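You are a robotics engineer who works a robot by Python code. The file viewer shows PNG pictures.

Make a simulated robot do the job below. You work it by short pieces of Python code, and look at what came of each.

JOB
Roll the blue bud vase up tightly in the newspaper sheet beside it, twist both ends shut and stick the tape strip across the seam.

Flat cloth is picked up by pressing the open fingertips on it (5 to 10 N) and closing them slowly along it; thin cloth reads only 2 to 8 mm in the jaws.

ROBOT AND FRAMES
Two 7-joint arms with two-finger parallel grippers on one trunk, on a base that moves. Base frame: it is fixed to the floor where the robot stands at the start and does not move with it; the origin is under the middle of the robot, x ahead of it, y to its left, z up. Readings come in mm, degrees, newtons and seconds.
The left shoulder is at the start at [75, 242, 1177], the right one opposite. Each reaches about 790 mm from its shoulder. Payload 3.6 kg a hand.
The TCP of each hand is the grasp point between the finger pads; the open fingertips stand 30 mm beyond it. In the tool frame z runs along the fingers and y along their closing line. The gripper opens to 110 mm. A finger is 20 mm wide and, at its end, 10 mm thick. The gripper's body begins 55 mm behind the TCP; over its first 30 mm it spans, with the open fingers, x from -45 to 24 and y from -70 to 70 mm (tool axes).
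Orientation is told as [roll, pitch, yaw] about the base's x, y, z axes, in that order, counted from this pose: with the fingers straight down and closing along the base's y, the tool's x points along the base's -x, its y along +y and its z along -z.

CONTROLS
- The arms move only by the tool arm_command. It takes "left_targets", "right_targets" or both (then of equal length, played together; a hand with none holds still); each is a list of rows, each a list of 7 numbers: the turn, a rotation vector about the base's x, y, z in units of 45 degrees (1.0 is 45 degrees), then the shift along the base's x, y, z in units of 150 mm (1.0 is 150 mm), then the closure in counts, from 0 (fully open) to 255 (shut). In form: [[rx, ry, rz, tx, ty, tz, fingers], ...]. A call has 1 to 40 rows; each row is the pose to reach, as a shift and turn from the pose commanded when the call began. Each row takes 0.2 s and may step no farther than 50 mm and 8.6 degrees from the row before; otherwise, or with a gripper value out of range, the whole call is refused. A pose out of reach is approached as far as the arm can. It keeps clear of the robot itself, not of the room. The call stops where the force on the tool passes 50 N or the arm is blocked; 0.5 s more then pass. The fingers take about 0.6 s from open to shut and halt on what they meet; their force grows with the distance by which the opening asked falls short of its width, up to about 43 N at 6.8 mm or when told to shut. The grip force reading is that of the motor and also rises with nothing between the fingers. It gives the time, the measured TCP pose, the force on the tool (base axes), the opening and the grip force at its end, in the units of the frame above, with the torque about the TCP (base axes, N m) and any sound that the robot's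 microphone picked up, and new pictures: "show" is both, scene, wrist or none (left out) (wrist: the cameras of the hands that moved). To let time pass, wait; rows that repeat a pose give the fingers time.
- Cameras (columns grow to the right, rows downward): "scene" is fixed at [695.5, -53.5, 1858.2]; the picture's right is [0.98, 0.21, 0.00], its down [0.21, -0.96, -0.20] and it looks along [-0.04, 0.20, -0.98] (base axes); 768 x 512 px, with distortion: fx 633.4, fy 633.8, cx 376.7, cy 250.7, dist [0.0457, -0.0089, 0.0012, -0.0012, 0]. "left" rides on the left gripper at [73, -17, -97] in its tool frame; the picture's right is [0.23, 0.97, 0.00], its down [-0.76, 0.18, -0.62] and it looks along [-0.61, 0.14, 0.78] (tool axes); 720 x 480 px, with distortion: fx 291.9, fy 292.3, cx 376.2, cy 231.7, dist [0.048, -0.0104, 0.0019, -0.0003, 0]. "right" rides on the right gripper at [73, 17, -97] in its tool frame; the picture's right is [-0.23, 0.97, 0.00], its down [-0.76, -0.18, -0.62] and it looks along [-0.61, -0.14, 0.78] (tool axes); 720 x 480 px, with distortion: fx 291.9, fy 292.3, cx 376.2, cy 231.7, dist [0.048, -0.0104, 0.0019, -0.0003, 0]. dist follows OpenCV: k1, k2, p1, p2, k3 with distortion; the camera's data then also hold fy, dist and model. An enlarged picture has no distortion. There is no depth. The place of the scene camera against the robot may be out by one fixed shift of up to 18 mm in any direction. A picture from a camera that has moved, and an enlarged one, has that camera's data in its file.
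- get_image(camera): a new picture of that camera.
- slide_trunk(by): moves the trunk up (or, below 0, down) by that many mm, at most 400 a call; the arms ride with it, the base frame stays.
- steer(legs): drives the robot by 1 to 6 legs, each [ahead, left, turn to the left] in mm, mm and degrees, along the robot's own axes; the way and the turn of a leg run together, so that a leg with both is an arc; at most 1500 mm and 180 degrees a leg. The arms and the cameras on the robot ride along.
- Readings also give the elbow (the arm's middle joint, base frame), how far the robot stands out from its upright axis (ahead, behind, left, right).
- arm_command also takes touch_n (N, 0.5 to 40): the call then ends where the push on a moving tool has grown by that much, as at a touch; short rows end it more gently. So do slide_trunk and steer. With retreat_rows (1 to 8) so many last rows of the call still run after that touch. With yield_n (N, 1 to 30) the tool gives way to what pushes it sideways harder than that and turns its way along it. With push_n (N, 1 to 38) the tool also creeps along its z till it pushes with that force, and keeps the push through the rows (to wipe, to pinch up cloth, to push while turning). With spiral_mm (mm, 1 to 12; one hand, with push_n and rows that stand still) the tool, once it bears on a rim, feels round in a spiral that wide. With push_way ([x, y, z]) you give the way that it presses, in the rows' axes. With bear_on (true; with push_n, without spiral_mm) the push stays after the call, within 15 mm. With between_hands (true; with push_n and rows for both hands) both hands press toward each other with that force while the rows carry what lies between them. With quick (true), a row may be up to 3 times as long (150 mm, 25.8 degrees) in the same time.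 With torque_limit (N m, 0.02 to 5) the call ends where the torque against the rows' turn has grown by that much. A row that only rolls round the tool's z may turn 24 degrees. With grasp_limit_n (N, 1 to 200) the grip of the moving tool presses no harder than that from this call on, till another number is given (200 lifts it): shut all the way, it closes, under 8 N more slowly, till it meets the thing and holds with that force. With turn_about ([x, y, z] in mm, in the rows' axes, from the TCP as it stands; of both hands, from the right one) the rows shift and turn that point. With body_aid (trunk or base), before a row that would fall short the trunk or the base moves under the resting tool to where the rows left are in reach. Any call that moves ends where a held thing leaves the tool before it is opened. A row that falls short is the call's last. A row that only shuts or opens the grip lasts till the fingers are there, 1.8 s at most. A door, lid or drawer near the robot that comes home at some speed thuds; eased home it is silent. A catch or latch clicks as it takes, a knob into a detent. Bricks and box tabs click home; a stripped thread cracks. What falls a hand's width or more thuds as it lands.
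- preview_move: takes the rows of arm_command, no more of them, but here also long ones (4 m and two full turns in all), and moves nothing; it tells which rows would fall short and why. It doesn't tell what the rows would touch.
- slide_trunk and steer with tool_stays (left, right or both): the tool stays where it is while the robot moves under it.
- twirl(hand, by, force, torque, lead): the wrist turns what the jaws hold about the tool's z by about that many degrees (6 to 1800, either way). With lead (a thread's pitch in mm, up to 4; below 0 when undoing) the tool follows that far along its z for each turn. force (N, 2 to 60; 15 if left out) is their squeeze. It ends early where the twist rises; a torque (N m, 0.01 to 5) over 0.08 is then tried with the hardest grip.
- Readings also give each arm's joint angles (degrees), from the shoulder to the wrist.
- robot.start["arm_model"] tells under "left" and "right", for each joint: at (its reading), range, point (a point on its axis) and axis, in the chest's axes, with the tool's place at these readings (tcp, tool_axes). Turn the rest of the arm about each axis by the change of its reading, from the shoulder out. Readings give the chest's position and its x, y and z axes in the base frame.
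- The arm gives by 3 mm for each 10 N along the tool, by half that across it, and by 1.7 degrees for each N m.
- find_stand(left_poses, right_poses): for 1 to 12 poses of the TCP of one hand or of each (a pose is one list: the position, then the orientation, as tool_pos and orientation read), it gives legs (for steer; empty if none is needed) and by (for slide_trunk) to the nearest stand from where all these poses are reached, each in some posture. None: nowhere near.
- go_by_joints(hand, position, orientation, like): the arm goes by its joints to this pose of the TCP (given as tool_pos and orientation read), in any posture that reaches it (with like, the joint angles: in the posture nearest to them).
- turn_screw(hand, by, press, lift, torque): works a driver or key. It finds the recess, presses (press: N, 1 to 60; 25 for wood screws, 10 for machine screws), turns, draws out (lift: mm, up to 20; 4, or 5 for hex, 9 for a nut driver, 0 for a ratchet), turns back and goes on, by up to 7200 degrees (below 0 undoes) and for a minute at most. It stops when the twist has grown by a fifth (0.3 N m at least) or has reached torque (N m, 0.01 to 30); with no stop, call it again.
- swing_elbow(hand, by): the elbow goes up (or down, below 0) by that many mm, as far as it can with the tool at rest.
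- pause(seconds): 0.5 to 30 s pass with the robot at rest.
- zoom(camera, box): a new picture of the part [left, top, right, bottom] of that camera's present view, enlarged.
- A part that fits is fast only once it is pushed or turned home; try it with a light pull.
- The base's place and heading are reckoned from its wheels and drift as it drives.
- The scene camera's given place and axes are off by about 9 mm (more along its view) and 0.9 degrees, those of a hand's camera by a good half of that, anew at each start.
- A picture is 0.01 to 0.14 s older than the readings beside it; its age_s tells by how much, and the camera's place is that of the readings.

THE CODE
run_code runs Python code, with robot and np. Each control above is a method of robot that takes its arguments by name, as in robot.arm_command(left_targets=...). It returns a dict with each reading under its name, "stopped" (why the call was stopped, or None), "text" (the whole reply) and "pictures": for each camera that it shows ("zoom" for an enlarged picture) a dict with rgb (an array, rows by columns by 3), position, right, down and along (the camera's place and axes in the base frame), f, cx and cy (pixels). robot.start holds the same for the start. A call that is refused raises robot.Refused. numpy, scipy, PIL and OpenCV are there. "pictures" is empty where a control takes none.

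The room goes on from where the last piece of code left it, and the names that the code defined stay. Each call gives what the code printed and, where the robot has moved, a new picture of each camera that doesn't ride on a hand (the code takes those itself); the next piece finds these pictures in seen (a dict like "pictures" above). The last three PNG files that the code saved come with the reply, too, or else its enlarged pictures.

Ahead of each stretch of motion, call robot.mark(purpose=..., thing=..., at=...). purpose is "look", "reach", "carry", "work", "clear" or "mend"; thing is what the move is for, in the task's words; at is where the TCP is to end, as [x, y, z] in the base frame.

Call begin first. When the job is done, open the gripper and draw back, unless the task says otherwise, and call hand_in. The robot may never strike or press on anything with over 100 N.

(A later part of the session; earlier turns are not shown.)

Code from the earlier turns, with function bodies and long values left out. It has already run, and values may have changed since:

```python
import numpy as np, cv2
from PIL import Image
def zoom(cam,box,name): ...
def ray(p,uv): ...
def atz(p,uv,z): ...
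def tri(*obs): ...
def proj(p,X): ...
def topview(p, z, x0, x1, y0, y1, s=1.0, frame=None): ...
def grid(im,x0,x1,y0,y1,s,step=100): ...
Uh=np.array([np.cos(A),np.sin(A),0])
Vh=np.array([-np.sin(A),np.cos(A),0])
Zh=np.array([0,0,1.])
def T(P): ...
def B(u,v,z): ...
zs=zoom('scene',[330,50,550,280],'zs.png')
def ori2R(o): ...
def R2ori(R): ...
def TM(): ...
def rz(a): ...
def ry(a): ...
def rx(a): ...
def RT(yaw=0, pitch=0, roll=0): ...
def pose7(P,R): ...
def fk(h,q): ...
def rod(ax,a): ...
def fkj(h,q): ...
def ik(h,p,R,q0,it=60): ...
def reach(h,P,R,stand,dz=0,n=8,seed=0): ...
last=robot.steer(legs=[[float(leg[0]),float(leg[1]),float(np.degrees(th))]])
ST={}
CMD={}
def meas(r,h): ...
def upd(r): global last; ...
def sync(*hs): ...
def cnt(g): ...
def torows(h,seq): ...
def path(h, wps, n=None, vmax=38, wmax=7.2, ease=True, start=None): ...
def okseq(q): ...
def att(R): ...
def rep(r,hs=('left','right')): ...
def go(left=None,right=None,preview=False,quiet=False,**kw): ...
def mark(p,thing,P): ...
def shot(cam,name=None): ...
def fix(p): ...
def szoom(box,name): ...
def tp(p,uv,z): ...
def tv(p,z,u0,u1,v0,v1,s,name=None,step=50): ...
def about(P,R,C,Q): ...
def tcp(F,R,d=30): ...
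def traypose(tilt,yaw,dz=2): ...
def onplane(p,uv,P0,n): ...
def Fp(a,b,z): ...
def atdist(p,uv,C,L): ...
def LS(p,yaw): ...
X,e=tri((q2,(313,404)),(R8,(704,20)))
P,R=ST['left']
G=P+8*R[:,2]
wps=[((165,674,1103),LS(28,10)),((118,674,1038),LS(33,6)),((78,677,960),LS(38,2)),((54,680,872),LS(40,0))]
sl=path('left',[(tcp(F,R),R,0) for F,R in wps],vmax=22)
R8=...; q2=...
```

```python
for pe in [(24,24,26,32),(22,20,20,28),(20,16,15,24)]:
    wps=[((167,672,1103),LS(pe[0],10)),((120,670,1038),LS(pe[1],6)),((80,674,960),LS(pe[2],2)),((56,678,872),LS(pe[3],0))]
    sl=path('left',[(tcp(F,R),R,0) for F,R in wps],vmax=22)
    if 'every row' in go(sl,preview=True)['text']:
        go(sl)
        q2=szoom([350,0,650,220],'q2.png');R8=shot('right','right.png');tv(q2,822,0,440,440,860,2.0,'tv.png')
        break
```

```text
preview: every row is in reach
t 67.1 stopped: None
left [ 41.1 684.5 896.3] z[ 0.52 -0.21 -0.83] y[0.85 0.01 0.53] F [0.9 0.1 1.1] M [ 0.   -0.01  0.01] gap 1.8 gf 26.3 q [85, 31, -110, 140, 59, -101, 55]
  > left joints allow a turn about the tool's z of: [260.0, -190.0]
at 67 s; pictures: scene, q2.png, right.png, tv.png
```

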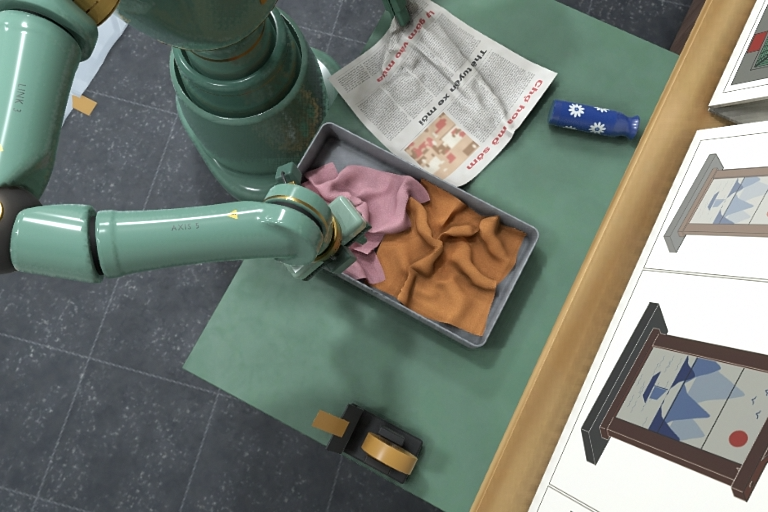

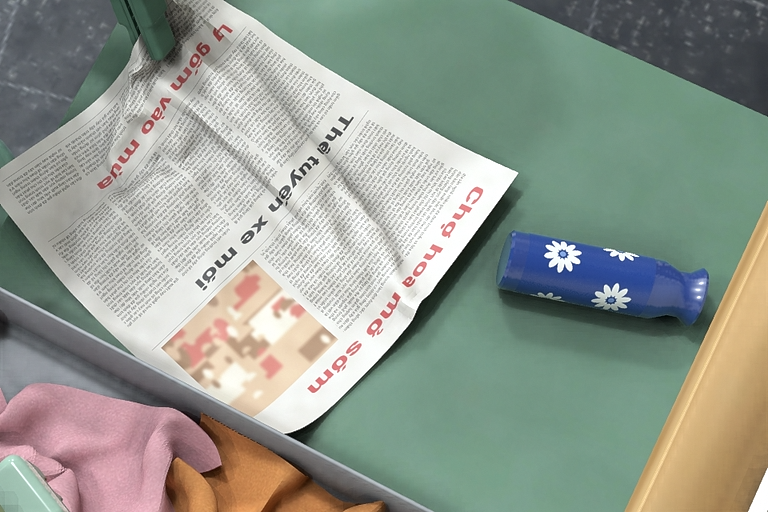

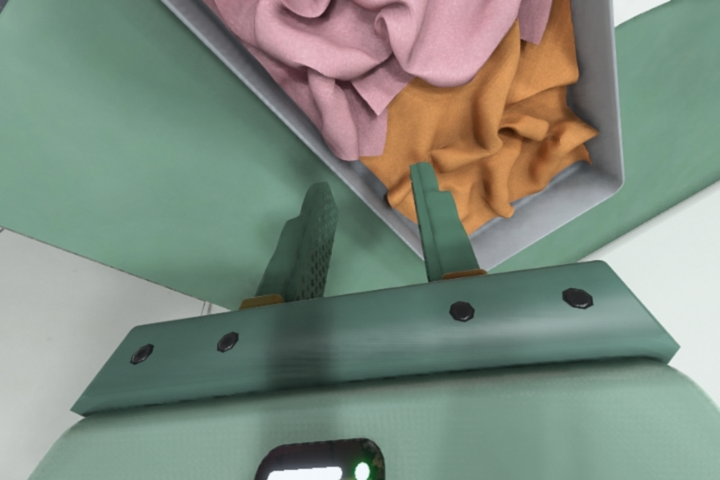

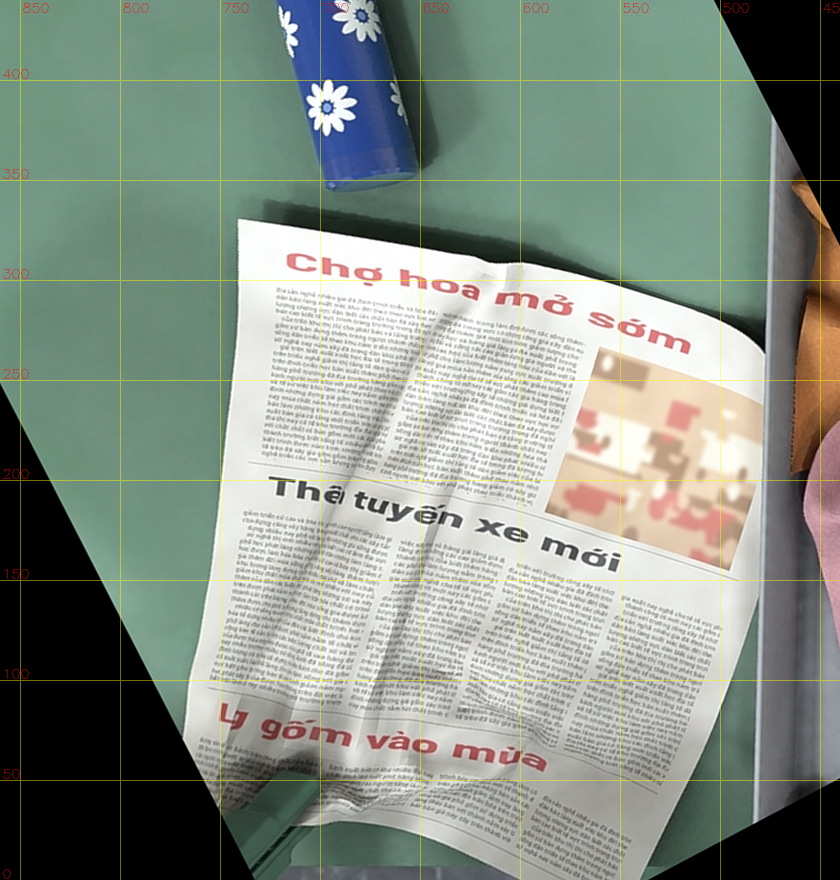

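```python
Rn=rz(13)@RT(-90,36,-10);F=(58,694,848)
mark('carry','newspaper sheet',tcp(F,Rn))
sl=path('left',[(tcp(F,Rn),Rn,0)],n=8)
if 'every row' in go(sl,preview=True)['text']:
    go(sl)
    q2=szoom([350,0,650,220],'q2.png');tv(q2,822,0,440,440,860,2.0,'tv.png')
```

```text
preview: every row is in reach
t 69.4 stopped: None
left [ 40.6 696.  872.4] z[ 0.6  -0.04 -0.8 ] y[0.79 0.19 0.59] F [-0.4 -0.  -0.3] M [-0.02 -0.01  0.  ] gap 1.8 gf 26.3 q [79, 26, -112, 137, 62, -121, 77]
  > left joints allow a turn about the tool's z of: [280.0, -180.0]
at 70 s; pictures: scene, q2.png, tv.png
```

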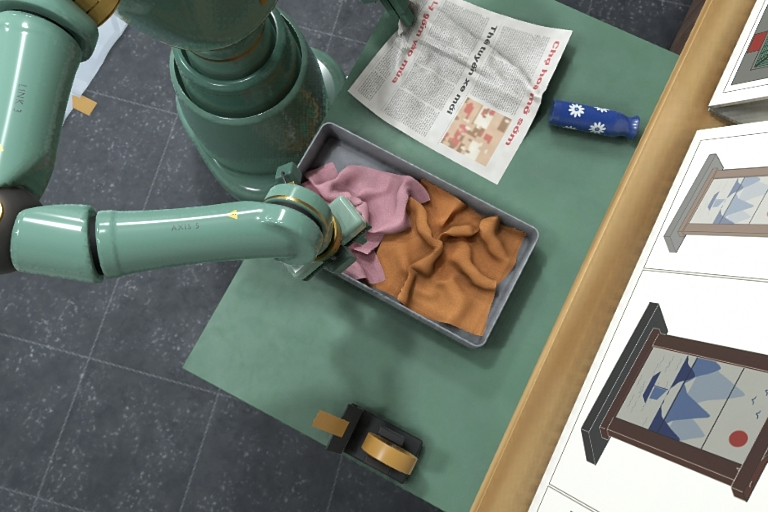

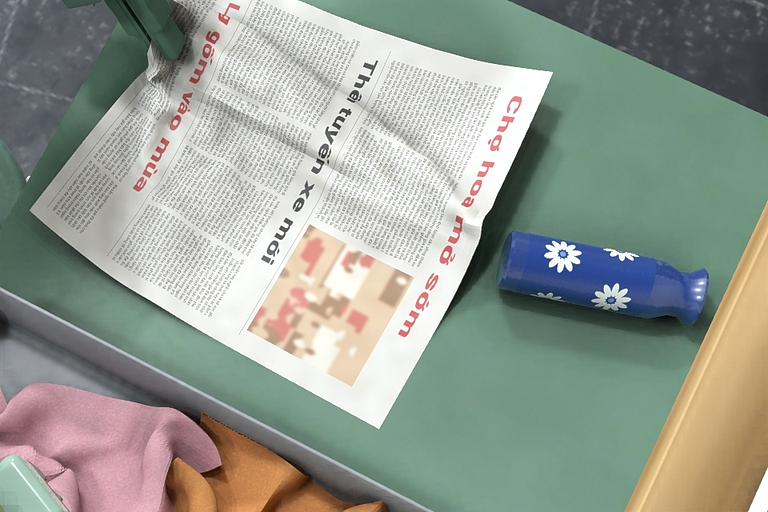

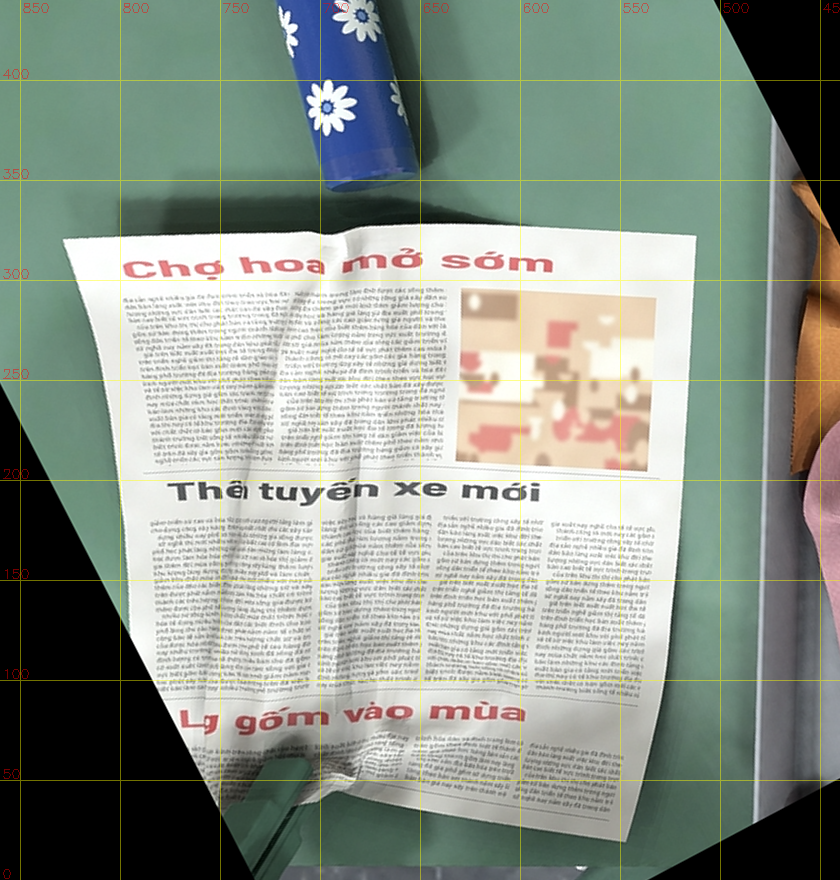

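```python
Rv=rz(15)@rx(8)@RT(180,45)
VG=np.array([407,677.6,843.5])
Pg=VG-20*Rv[:,2]
pre=Pg+[-25,-12,62]
mark('reach','blue bud vase',Pg)
sr=path('right',[((235,430,1000),rz(5)@RT(-100,22,8),60),((330,610,975),rz(12)@rx(8)@RT(-165,40),72),(pre,Rv,72)])
print(len(sr))
r=go(right=sr+path('right',[(Pg,Rv,72)],start=sr[-1]),preview=True)
if 'every row' in r['text']:
    go(right=sr)
    R8=shot('right','right.png');q2=szoom([350,0,680,220],'q2.png')
```

```text
24
preview: every row is in reach
t 75.0 stopped: None
right [369.2 658.7 920.1] z[ 0.65  0.3  -0.7 ] y[ 0.27 -0.95 -0.16] F [0.8 0.3 0.4] M [ 0.01 -0.03  0.04] gap 71.9 gf 0.1 q [85, 5, -92, 60, -147, 52, 47]
  > right joints allow a turn about the tool's z of: [140.0, -260.0]
at 75 s; pictures: scene, right.png, q2.png
```

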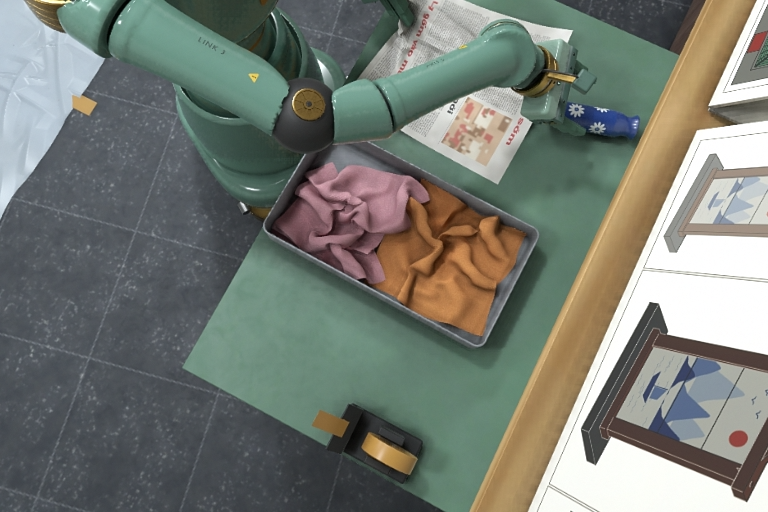

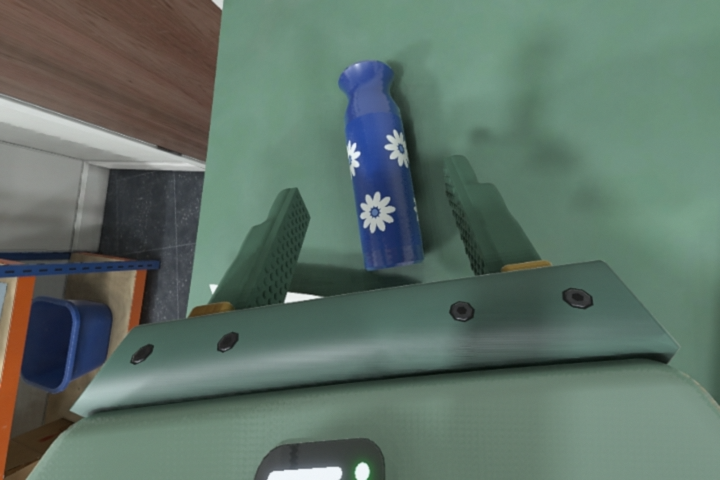

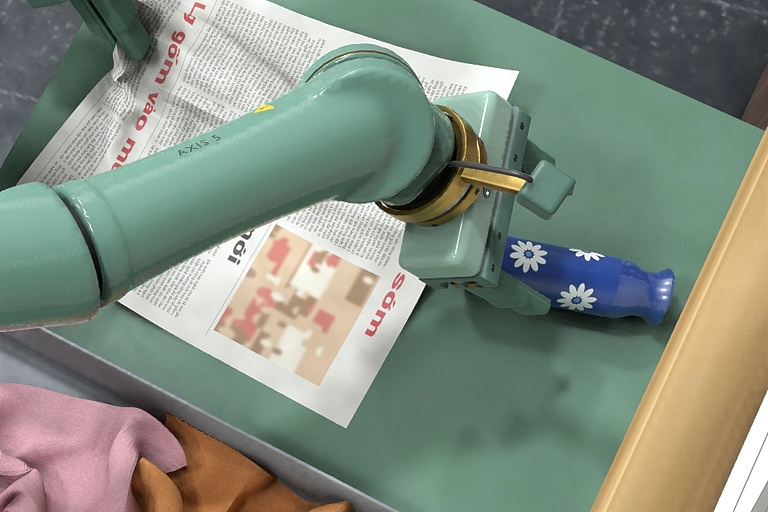

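```python
for a,b_ in [((376,212),(528,257)),((398,147.5),(577,298))]:
    X,e=tri((R8,a),(q2,b_));print('daisy',T(X),e)
qv=zoom('right',[280,40,480,290],'qv.png')
im=tv(R8,843.5,320,520,600,760,4.0,'tv.png',step=20)
```

```text
daisy [386.83 691.76 826.2 ] [0.1, 0.1]
daisy [431.96 675.56 835.1 ] [2.0, 2.0]
at 75 s; pictures: qv.png, tv.png
```

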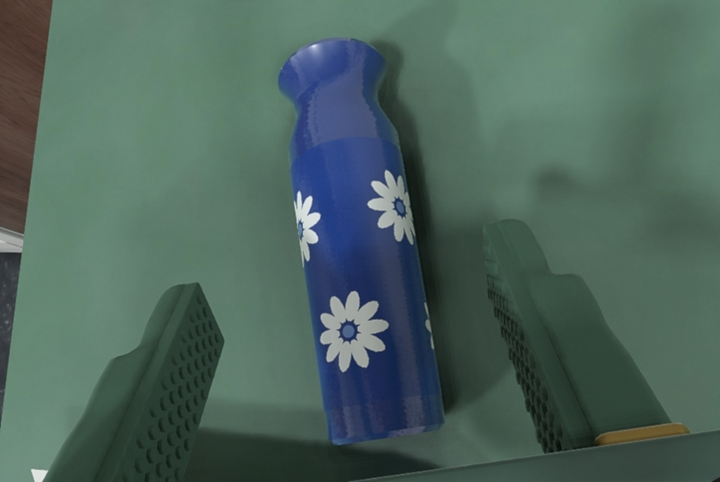

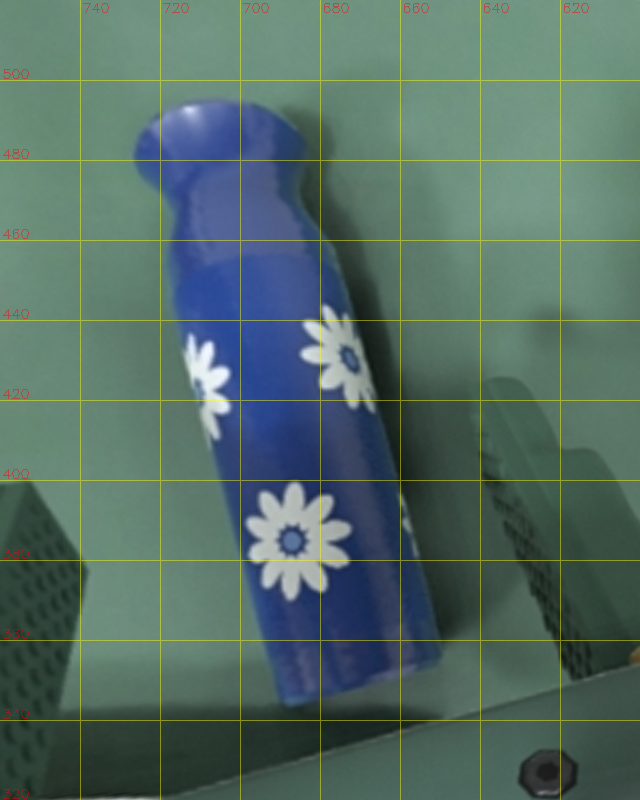

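```python
def fing(h,r=None,e=30):
    r=r or last;P=np.array(r[h+'_tool_pos']);R=ori2R(r[h+'_orientation']);g=r[h+'_finger_gap']/2
    return {(sy,sx,o):P+R@[sx*10,sy*(g+o),e] for sy in (-1,1) for sx in (-1,1) for o in (0,10)}
qf=zoom('right',[250,130,510,303],'qf.png')
im=qf['rgb'].copy()
for k,X in fing('right').items():
    uv=proj(qf,X);cv2.circle(im,tuple(uv.round().astype(int)),3,(255,0,0) if k[2]==0 else (255,255,0),-1);print(k,uv)
Image.fromarray(im).save('qf.png')
qs=szoom([540,90,610,150],'qs.png');im=qs['rgb'].copy()
for k,X in fing('right').items():
    uv=proj(qs,X);cv2.circle(im,tuple(uv.round().astype(int)),3,(255,0,0) if k[2]==0 else (255,255,0),-1)
Image.fromarray(im).save('qs.png')
```

```text
(-1, -1, 0) [182.48 261.49]
(-1, -1, 10) [134.33 270.65]
(-1, 1, 0) [143.5  174.89]
(-1, 1, 10) [ 91.78 185.63]
(1, -1, 0) [555.69 190.49]
(1, -1, 10) [611.7  179.84]
(1, 1, 0) [547.02  91.11]
(1, 1, 10) [607.97  78.45]
at 75 s; pictures: qf.png, qs.png
```

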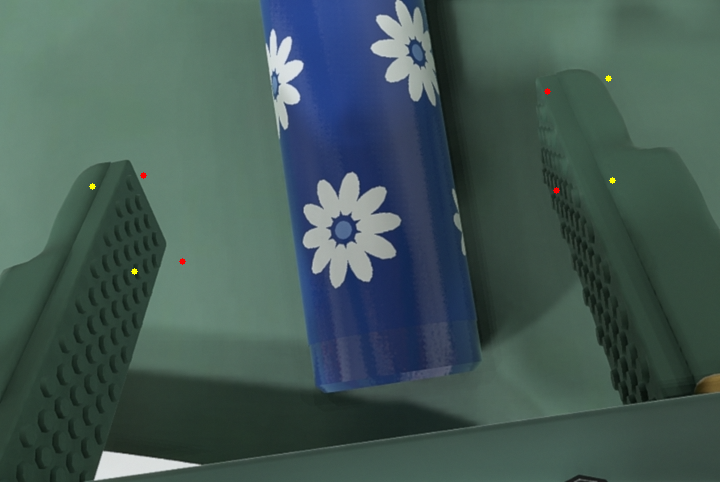

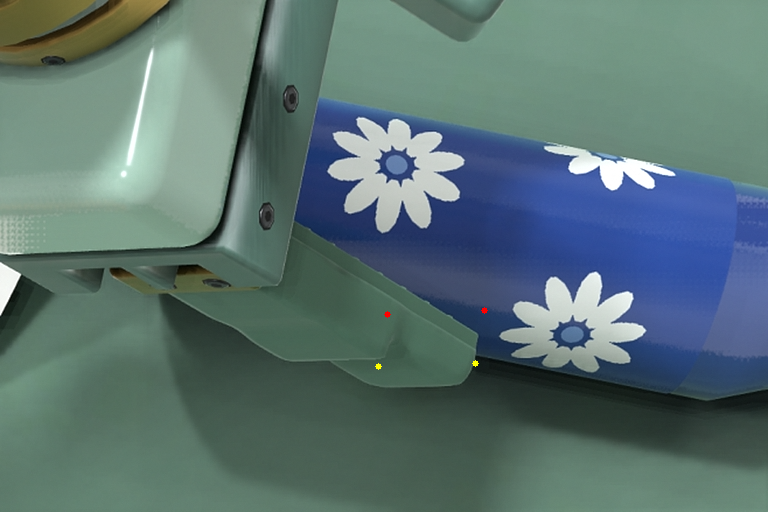

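```python
SOFF=9.6*Uh+13*Vh-10*Zh
def fixr(p,ref=None):
    ref=ref or p
    p=dict(p);p['position']=np.array(p['position'])+2.3*np.array(ref['right'])+2.7*np.array(ref['down'])+1.0*np.array(ref['along']);return p
def rshot(name=None): return fixr(shot('right',name))
def rzoom(box,name): return fixr(zoom('right',box,name),shot('right'))
VG=np.array([408,681.8,842.])
Pg=VG-23*Rv[:,2]
mark('reach','blue bud vase',Pg)
go(right=path('right',[(Pg+[-4,-3,14],Rv,64)],n=4))
go(right=path('right',[(Pg,Rv,62)],n=3),touch_n=4)
R8=rshot('right.png')
```

```text
t 76.4 stopped: None
right [388.7 671.1 872.8] z[ 0.64  0.3  -0.7 ] y[ 0.27 -0.95 -0.16] F [ 0.5 -0.5 -0.3] M [ 0.01  0.   -0.02] gap 63.6 gf 0.1 q [80, -4, -90, 40, -141, 42, 39]
  > right joints allow a turn about the tool's z of: [150.0, -230.0]
t 77.6 stopped: None
right [392.3 672.5 857. ] z[ 0.64  0.3  -0.7 ] y[ 0.27 -0.95 -0.16] F [ 0.4 -0.9  0.1] M [ 0.02 -0.03  0.03] gap 62.4 gf 0.0 q [78, -8, -88, 31, -138, 38, 35]
  > right joints allow a turn about the tool's z of: [150.0, -220.0]
at 78 s; pictures: scene, right.png
```

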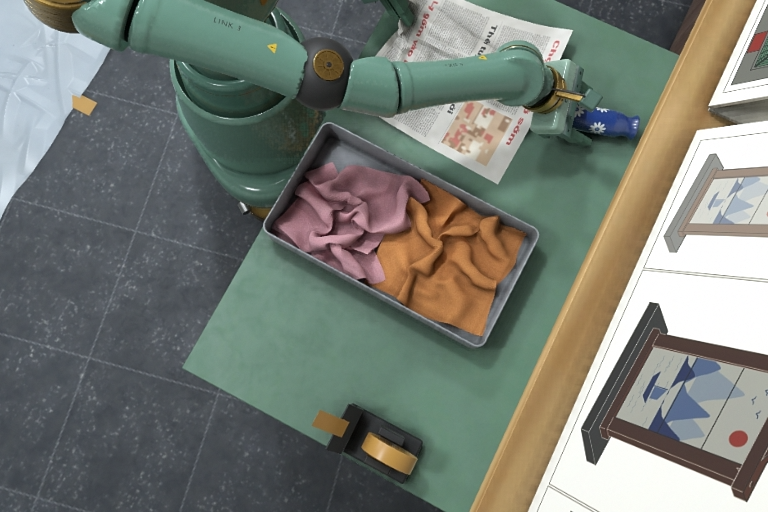

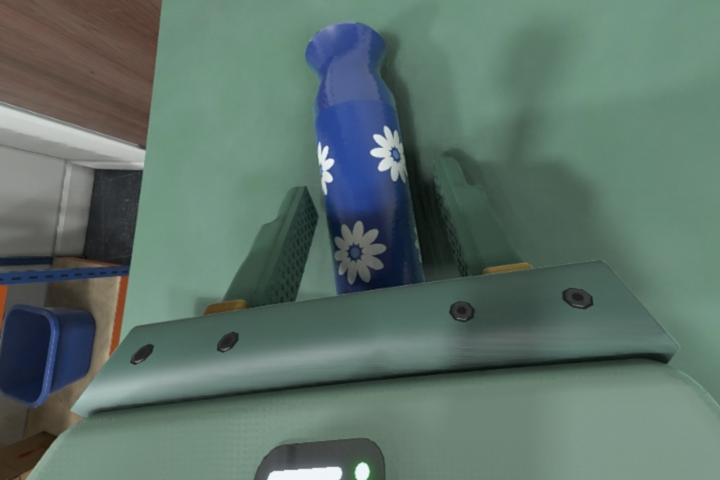

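```python
P,R=CMD['right'];P=P+[-0.3,1.5,0]
go(right=[(P,R,0)],grasp_limit_n=14)
print(ST['right'][0])
Rpl=rz(90)@RT(180,45)
VP=np.array([154,653,843.5])
mark('carry','blue bud vase',VP-23*Rpl[:,2])
Rm=rz(50)@rx(4)@RT(180,45)
sr=path('right',[(P+[-12,-4,45],rz(4)@R,0),(np.array([270,660,915])-23*Rm[:,2],Rm,0),(VP+[4,0,42]-23*Rpl[:,2],Rpl,0)])
r=go(right=sr+path('right',[(VP-23*Rpl[:,2],Rpl,0)],start=sr[-1]),preview=True)
if 'every row' in r['text']:
    go(right=sr)
    R8=rshot('right.png');q2=szoom([350,0,650,220],'q2.png')
tv(fix(zs),821.5,30,360,440,620,2.5,'tv.png',step=20);
```

```text
t 79.1 stopped: None
right [391.3 674.7 859.8] z[ 0.65  0.3  -0.7 ] y[ 0.27 -0.95 -0.16] F [1.6 0.6 1. ] M [ 0.02  0.04 -0.02] gap 43.3 gf 8.5 q [78, -8, -88, 32, -138, 38, 36]
  > right joints allow a turn about the tool's z of: [150.0, -220.0]
[391.35 674.65 859.8 ]
preview: every row is in reach
t 82.4 stopped: None
right [157.2 634.  902.2] z[-0.03  0.7  -0.71] y[ 1.    0.02 -0.02] F [ 0.1  0.  -1.4] M [-0.01  0.02 -0.01] gap 43.4 gf 12.0 q [84, 29, -97, 96, -90, 44, -46]
  > right joints allow a turn about the tool's z of: [220.0, -120.0]
at 82 s; pictures: scene, right.png, q2.png, tv.png
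```

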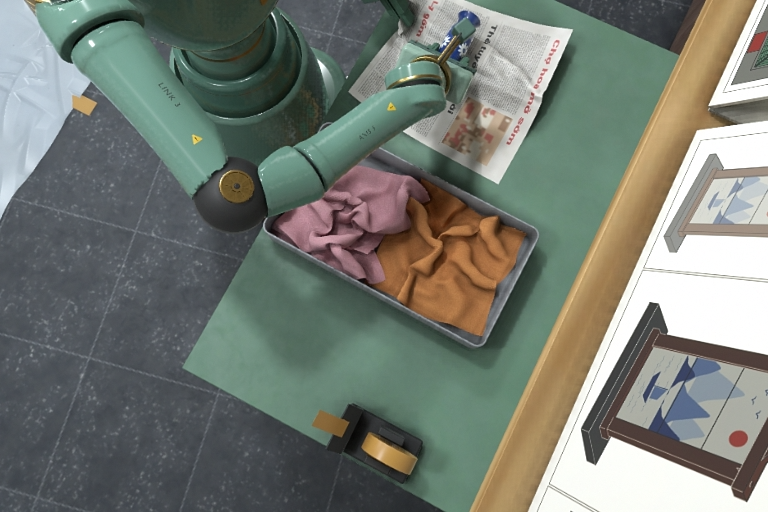

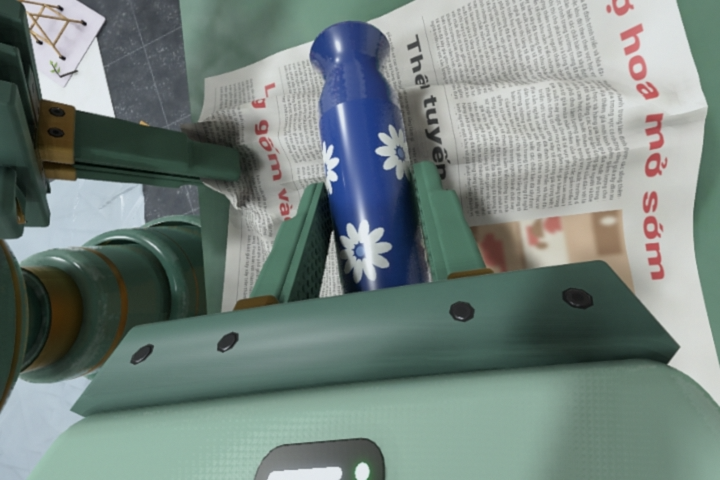

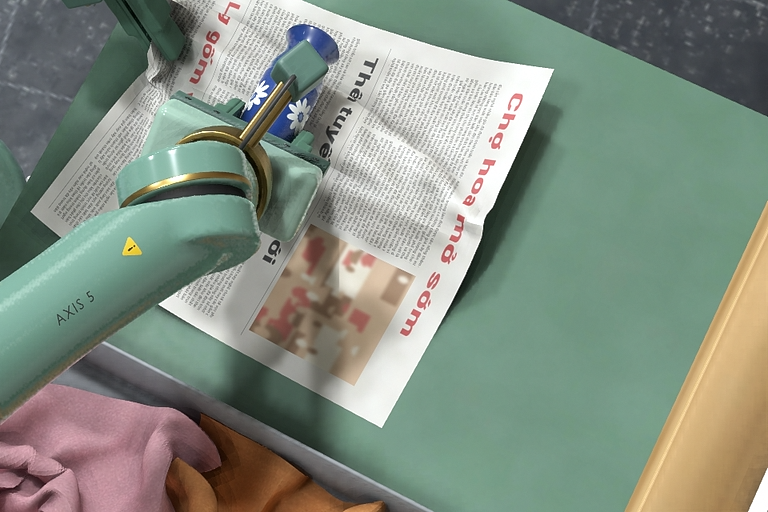

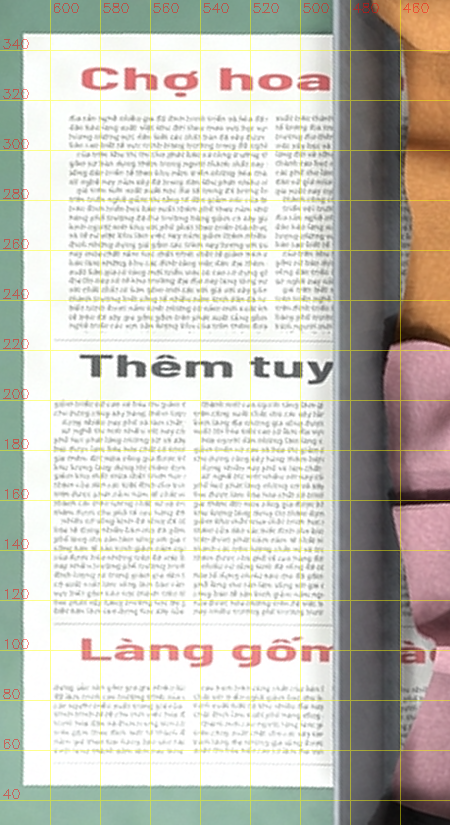

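```python
qa=rzoom([190,30,330,200],'qa.png');qb=rzoom([380,0,620,160],'qb.png');qc=szoom([400,0,520,80],'qc.png')
for n_,(a,b_) in dict(T=((414,42),(371,66)),C=((660,275),(406,334)),kink=((706,104),(484,222))).items():
    X,e=tri((R8,a),(q2,b_));print(n_,T(X),e)
```

```text
T [194.12 782.65 805.5 ] [0.2, 0.2]
C [309.1  590.55 815.7 ] [1.1, 1.1]
kink [322.74 675.56 852.7 ] [2.5, 2.5]
at 82 s; pictures: qa.png, qb.png, qc.png
```

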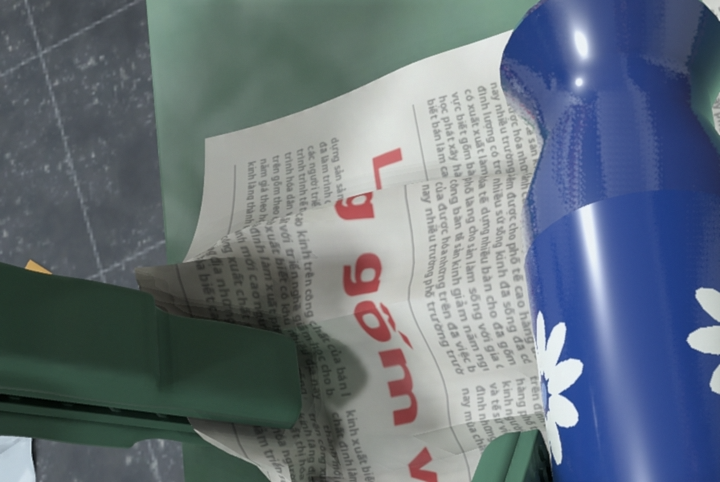

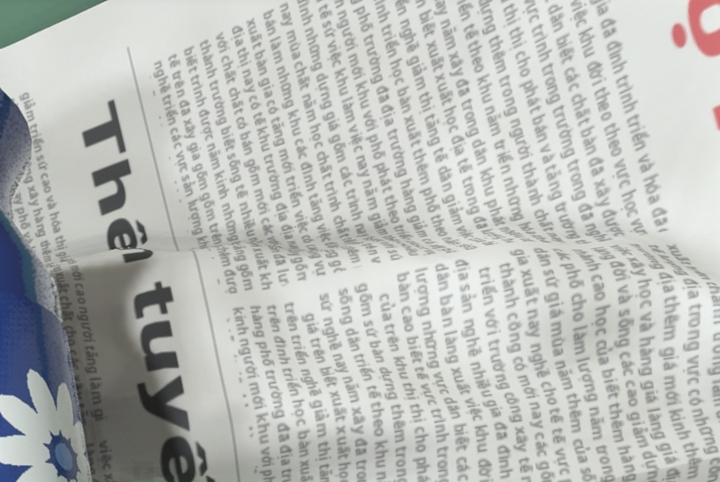

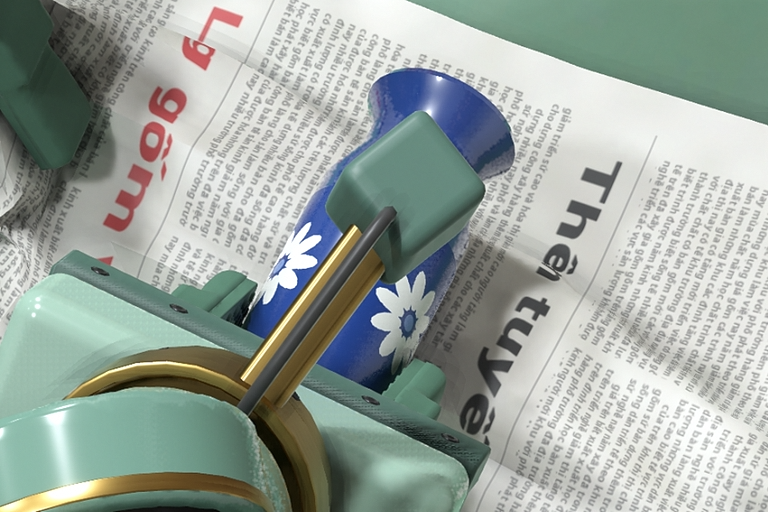

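```python
P,R=ST['right'];G=P+23*R[:,2];print('grip',G)
print('mouth rim',tp(qc,(370,104),G[2]),tp(qc,(514,162),G[2]),tp(R8,(310,56),G[2]),tp(R8,(389,46),G[2]))
print('left edge',[tp(qc,uv,823) for uv in [(410,2),(580,75),(760,125)]],'R',tp(qa,(205,137),823))
print('right edge',[tp(q2,uv,823) for uv in [(31,211),(162,305),(270,360),(382,427)]])
print('far edge',[tp(q2,uv,z) for uv,z in [((553,69),850),((484,222),850),((382,427),824)]])
print('rule178',[tp(qc,uv,823) for uv in [(657,137),(590,260),(520,430)]],'rule65',[tp(qc,uv,826) for uv in [(270,2),(200,130)]])
```

```text
grip [156.47 650.07 885.78]
mouth rim [138.3 725.5 885.8] [178.8 727.6 885.8] [136.4 728.8 885.8] [176.9 722.7 885.8]
left edge [array([124.7, 797.5, 823. ]), array([176.6, 798.8, 823. ]), array([227.5, 807.7, 823. ])] R [ 27.1 785.6 823. ]
right edge [array([ 21.2, 548.8, 823. ]), array([141.1, 527. , 823. ]), array([230. , 524.9, 823. ]), array([324., 516., 823.])]
far edge [array([319. , 813.9, 850. ]), array([323.4, 679.7, 850. ]), array([324. , 515.6, 824. ])]
rule178 [array([203.6, 791.3, 823. ]), array([202.9, 749. , 823. ]), array([207.5, 694.2, 823. ])] rule65 [array([ 90.5, 777.8, 826. ]), array([ 90.5, 733.6, 826. ])]
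at 82 s; pictures: none, as the robot has not moved
```

```python
Rpl=rz(-1)@CMD['right'][1]
off=CMD['right'][0]-ST['right'][0]
VP=np.array([162,656.5,843.5])
mark('carry','blue bud vase',VP-23*Rpl[:,2])
go(right=path('right',[(VP+[0,0,12]-23*Rpl[:,2]+off,Rpl,0)],n=4))
go(right=path('right',[(VP+[0,0,-4]-23*Rpl[:,2]+off,Rpl,0)],n=5,ease=False),touch_n=5)
P,R=ST['right'];print('grip',P+23*R[:,2])
R8=rshot('right.png');q2=szoom([350,0,650,220],'q2.png')
```

```text
t 83.7 stopped: None
right [161.5 641.4 871.4] z[-0.02  0.7  -0.71] y[ 1.    0.   -0.02] F [-0.2 -0.1 -0.9] M [ 0.01  0.01 -0.02] gap 43.4 gf 12.2 q [81, 27, -98, 92, -91, 42, -48]
  > right joints allow a turn about the tool's z of: [220.0, -120.0]
t 85.5 stopped: stopped in row 5 (right hand): the force on the tool changed by as much as was asked; the commanded pose now lies on the row's line, as far along as the tool got
right [162.2 641.3 859.1] z[-0.02  0.7  -0.71] y[ 1.    0.   -0.02] F [ 0.1  0.  -0.5] M [ 0.02 -0.03 -0.01] gap 43.4 gf 12.0 q [79, 27, -98, 91, -90, 41, -49]
  > right joints allow a turn about the tool's z of: [220.0, -120.0]
  > stopped in row 5 (right hand): the force on the tool changed by as much as was asked; the commanded pose now lies on the row's line, as far along as the tool got
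grip [161.75 657.42 842.7 ]
at 86 s; pictures: scene, right.png, q2.png
```

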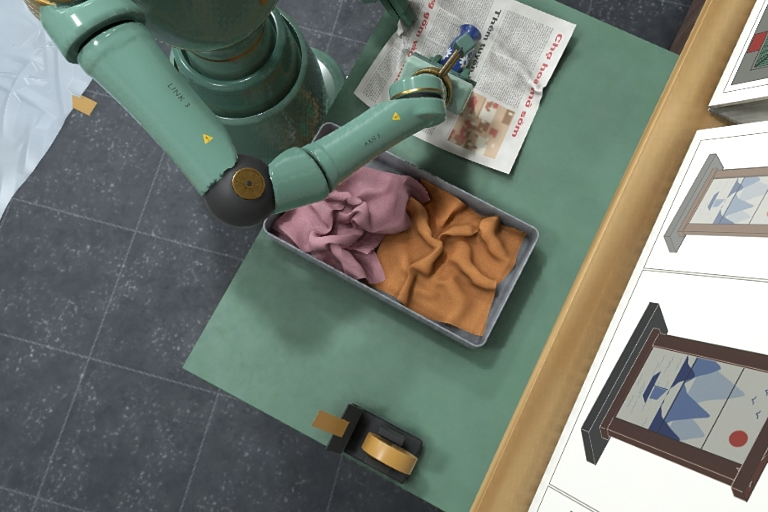

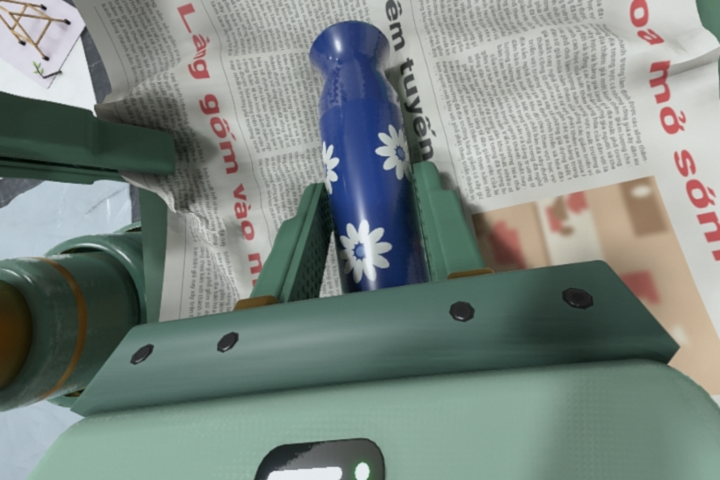

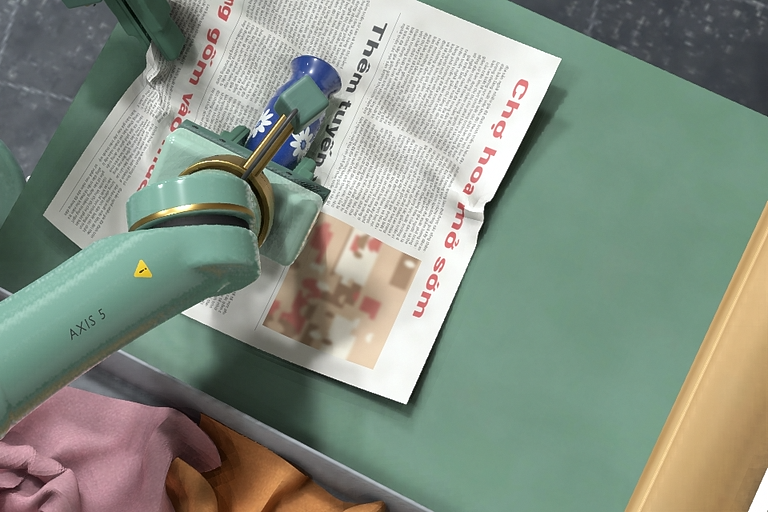

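```python
q3=szoom([345,0,595,185],'q3.png')
tv(q3,822.5,0,380,480,880,2.2,'tv.png',step=20);
qa=rzoom([60,0,400,226],'qa.png')
```

```text
at 86 s; pictures: q3.png, tv.png, qa.png
```

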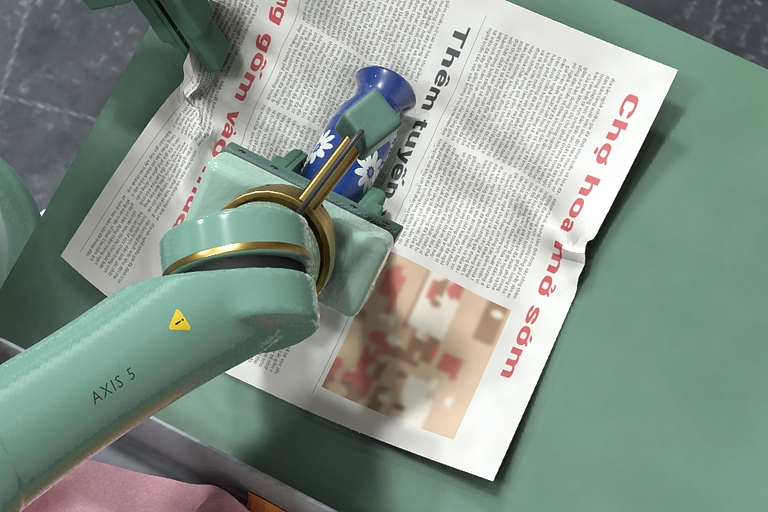

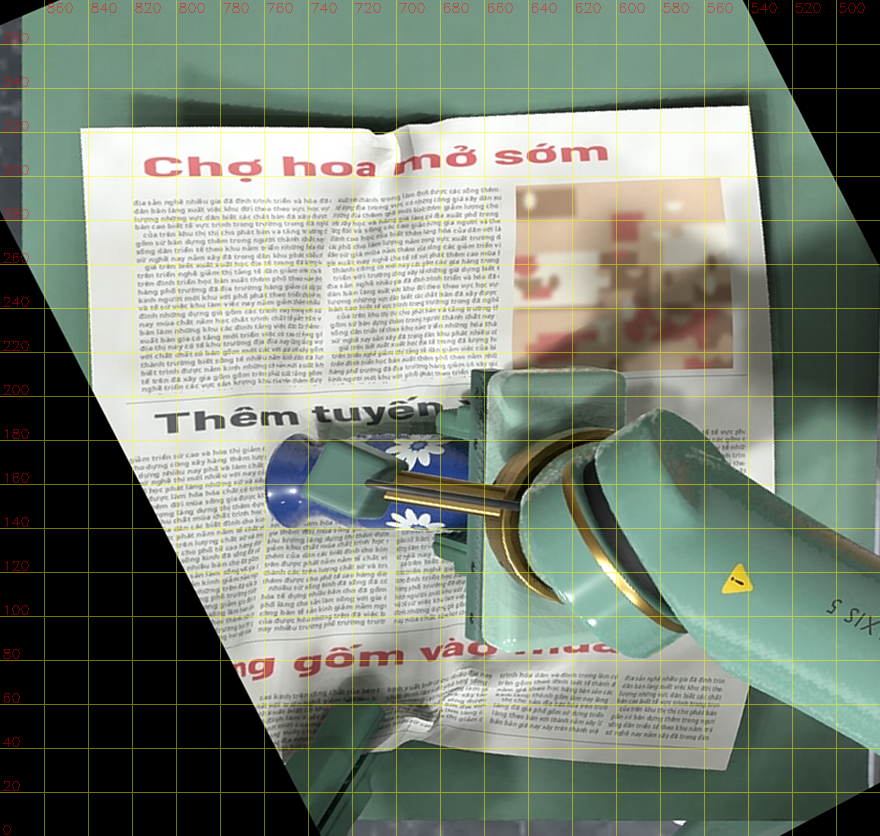

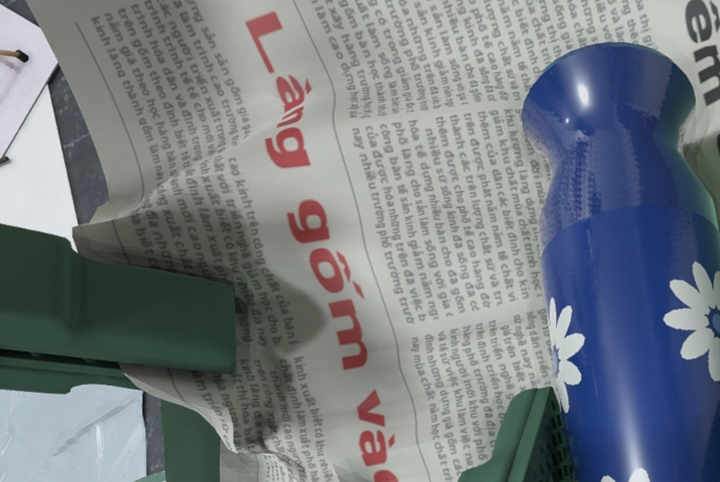

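```python
sync('right')
P,R=CMD['right'];Rpl=rz(1.5)@R
print(att(Rpl))
VP=np.array([163,673,843.0])
mark('carry','blue bud vase',VP-23*Rpl[:,2])
go(right=path('right',[(VP+[0,-8,2.5]-23*Rpl[:,2],Rpl,0),(VP-23*Rpl[:,2],Rpl,0)],n=4))
WY=3.
def RR(p,lean=0): return rz(WY)@RT(-90,p,lean)
P,R=CMD['right']
Fw=np.array([128,615,968.]);Rw=RR(5,27)
mark('clear','blue bud vase',tcp(Fw,Rw))
sr=[(P,R,52),(P,R,60)]+path('right',[(P+[0,-16,40],R,62),(tcp(Fw,Rw),Rw,62)],start=(P,R,60))
if 'every row' in go(right=sr,preview=True)['text']: go(right=sr)
R8=rshot('right.png');q3=szoom([345,0,595,185],'q3.png');tv(q3,843,0,380,480,880,2.2,'tv.png',step=20);
```

```text
z[-0.04  0.7  -0.71] y[ 1.    0.03 -0.02]
t 87.0 stopped: None
right [163.6 656.1 860.2] z[-0.03  0.7  -0.71] y[ 1.    0.02 -0.02] F [-0.2 -0.1 -0.8] M [-0.03 -0.01  0.01] gap 43.4 gf 11.7 q [80, 24, -98, 88, -90, 42, -51]
  > right joints allow a turn about the tool's z of: [220.0, -120.0]
preview: every row is in reach
t 89.4 stopped: None
right [125.  601.1 993.9] z[ 0.06  0.46 -0.89] y[0.99 0.05 0.09] F [ 0.8 -0.2 -0.4] M [-0.    0.01  0.01] gap 62.5 gf 0.1 q [106, 31, -102, 113, -103, 61, -29]
  > right joints allow a turn about the tool's z of: [240.0, -140.0]
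at 90 s; pictures: scene, right.png, q3.png, tv.png
```

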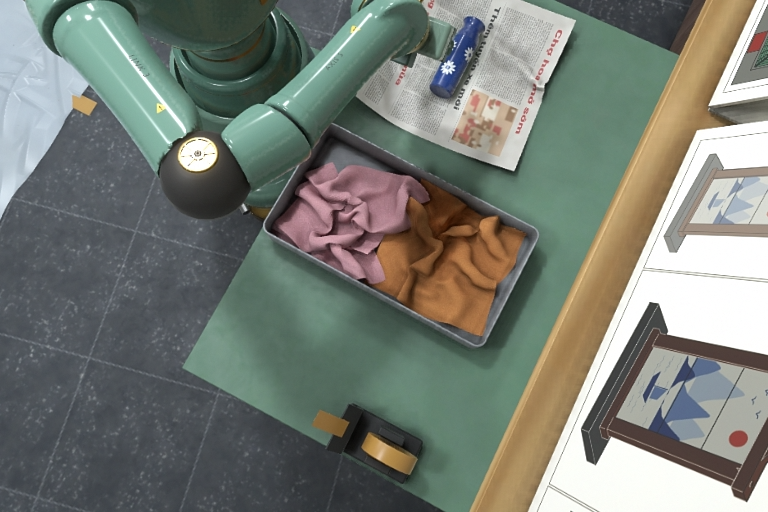

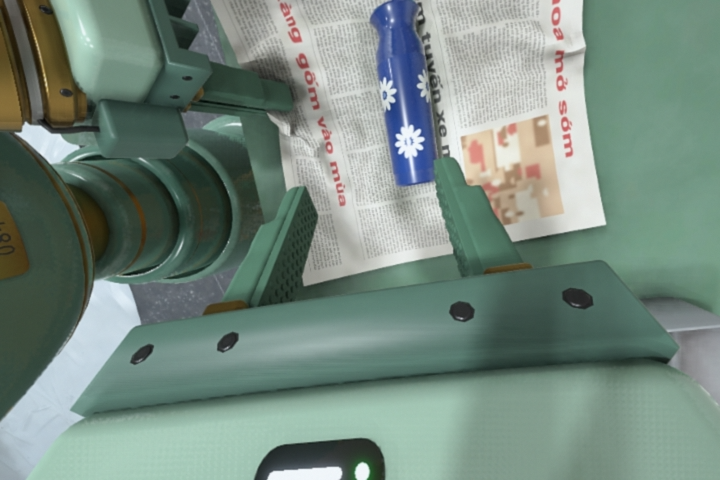

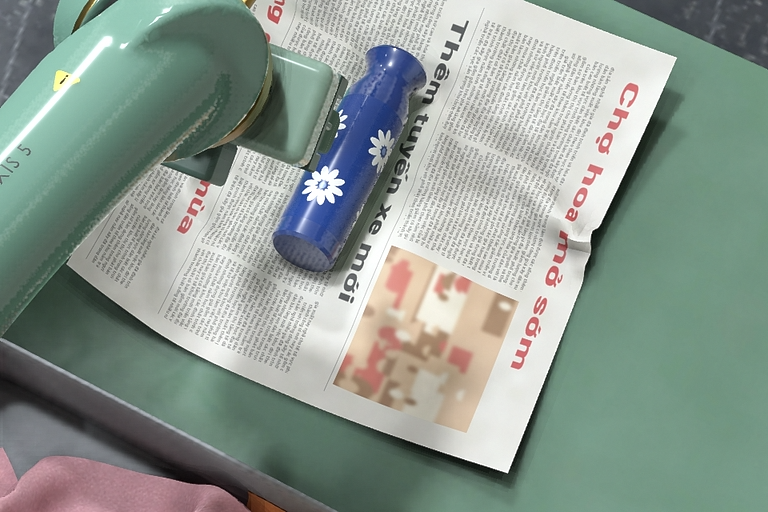

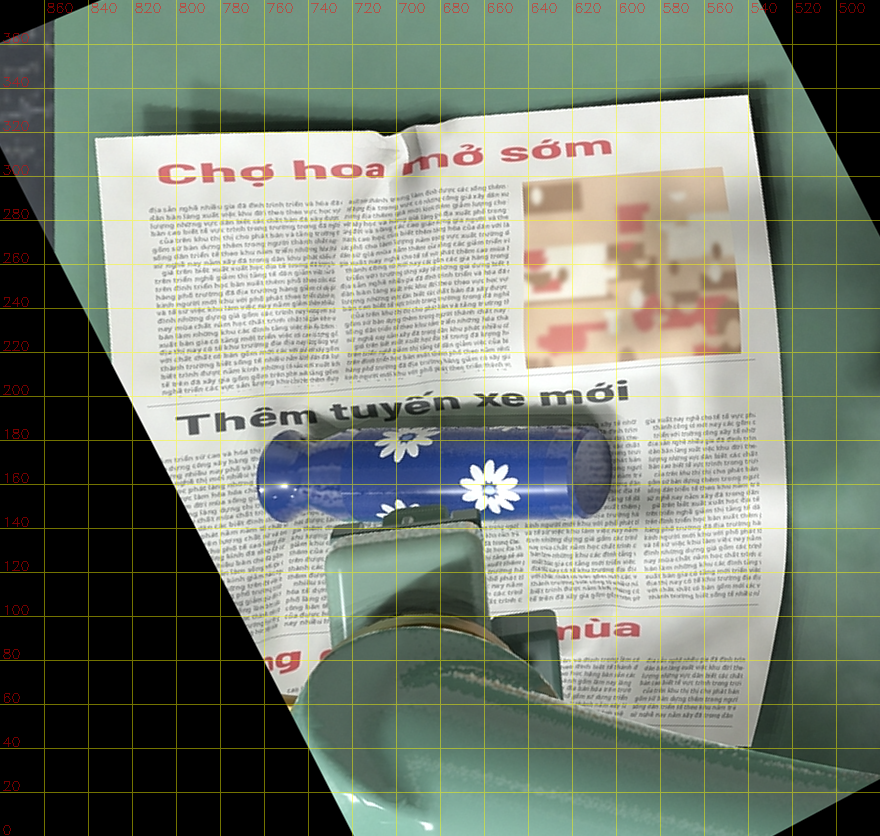

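```python
C=np.array([164.3,694,843.7]);RP=23.
def inv(th,L):
    t=np.radians(th);Tn=np.array([-np.sin(t),0,-np.cos(t)])*RP;D=np.array([-np.cos(t),0,np.sin(t)])
    return C+rz(2)@(Tn+(L-RP*t)*D)
def LL(p,lean=-12,yaw=4): return rz(yaw)@RT(-90,p,lean)
wps=[(inv(35,113),LL(30,-11,10)),(inv(60,113),LL(18,-12,7)),(inv(90,113),LL(0,-12,4)),(inv(115,113),LL(-17)),(inv(135,113),LL(-30))]
for F,R in wps: print(F.round(1))
sl=path('left',[(tcp(F,R),R,0) for F,R in wps],vmax=18,wmax=6)
print(len(sl))
mark('work','newspaper sheet',sl[-1][0])
if 'every row' in go(sl,preview=True)['text']:
    go(sl)
    R8=rshot('right.png');q3=szoom([345,0,595,185],'q3.png')
```

```text
[ 70.1 690.7 881.6]
[100.  691.8 909.2]
[141.3 693.2 920.6]
[171.7 694.3 914. ]
[189.6 694.9 901.5]
15
preview: every row is in reach
t 93.1 stopped: None
left [204.2 702.2 927.8] z[-0.47 -0.24 -0.85] y[ 0.87  0.06 -0.49] F [-0.7 -0.3  0.1] M [-0.01 -0.04 -0.03] gap 1.8 gf 25.8 q [90, 16, -92, 57, 153, -115, -4]
  > left joints allow a turn about the tool's z of: [200.0, -180.0]
at 94 s; pictures: scene, right.png, q3.png
```

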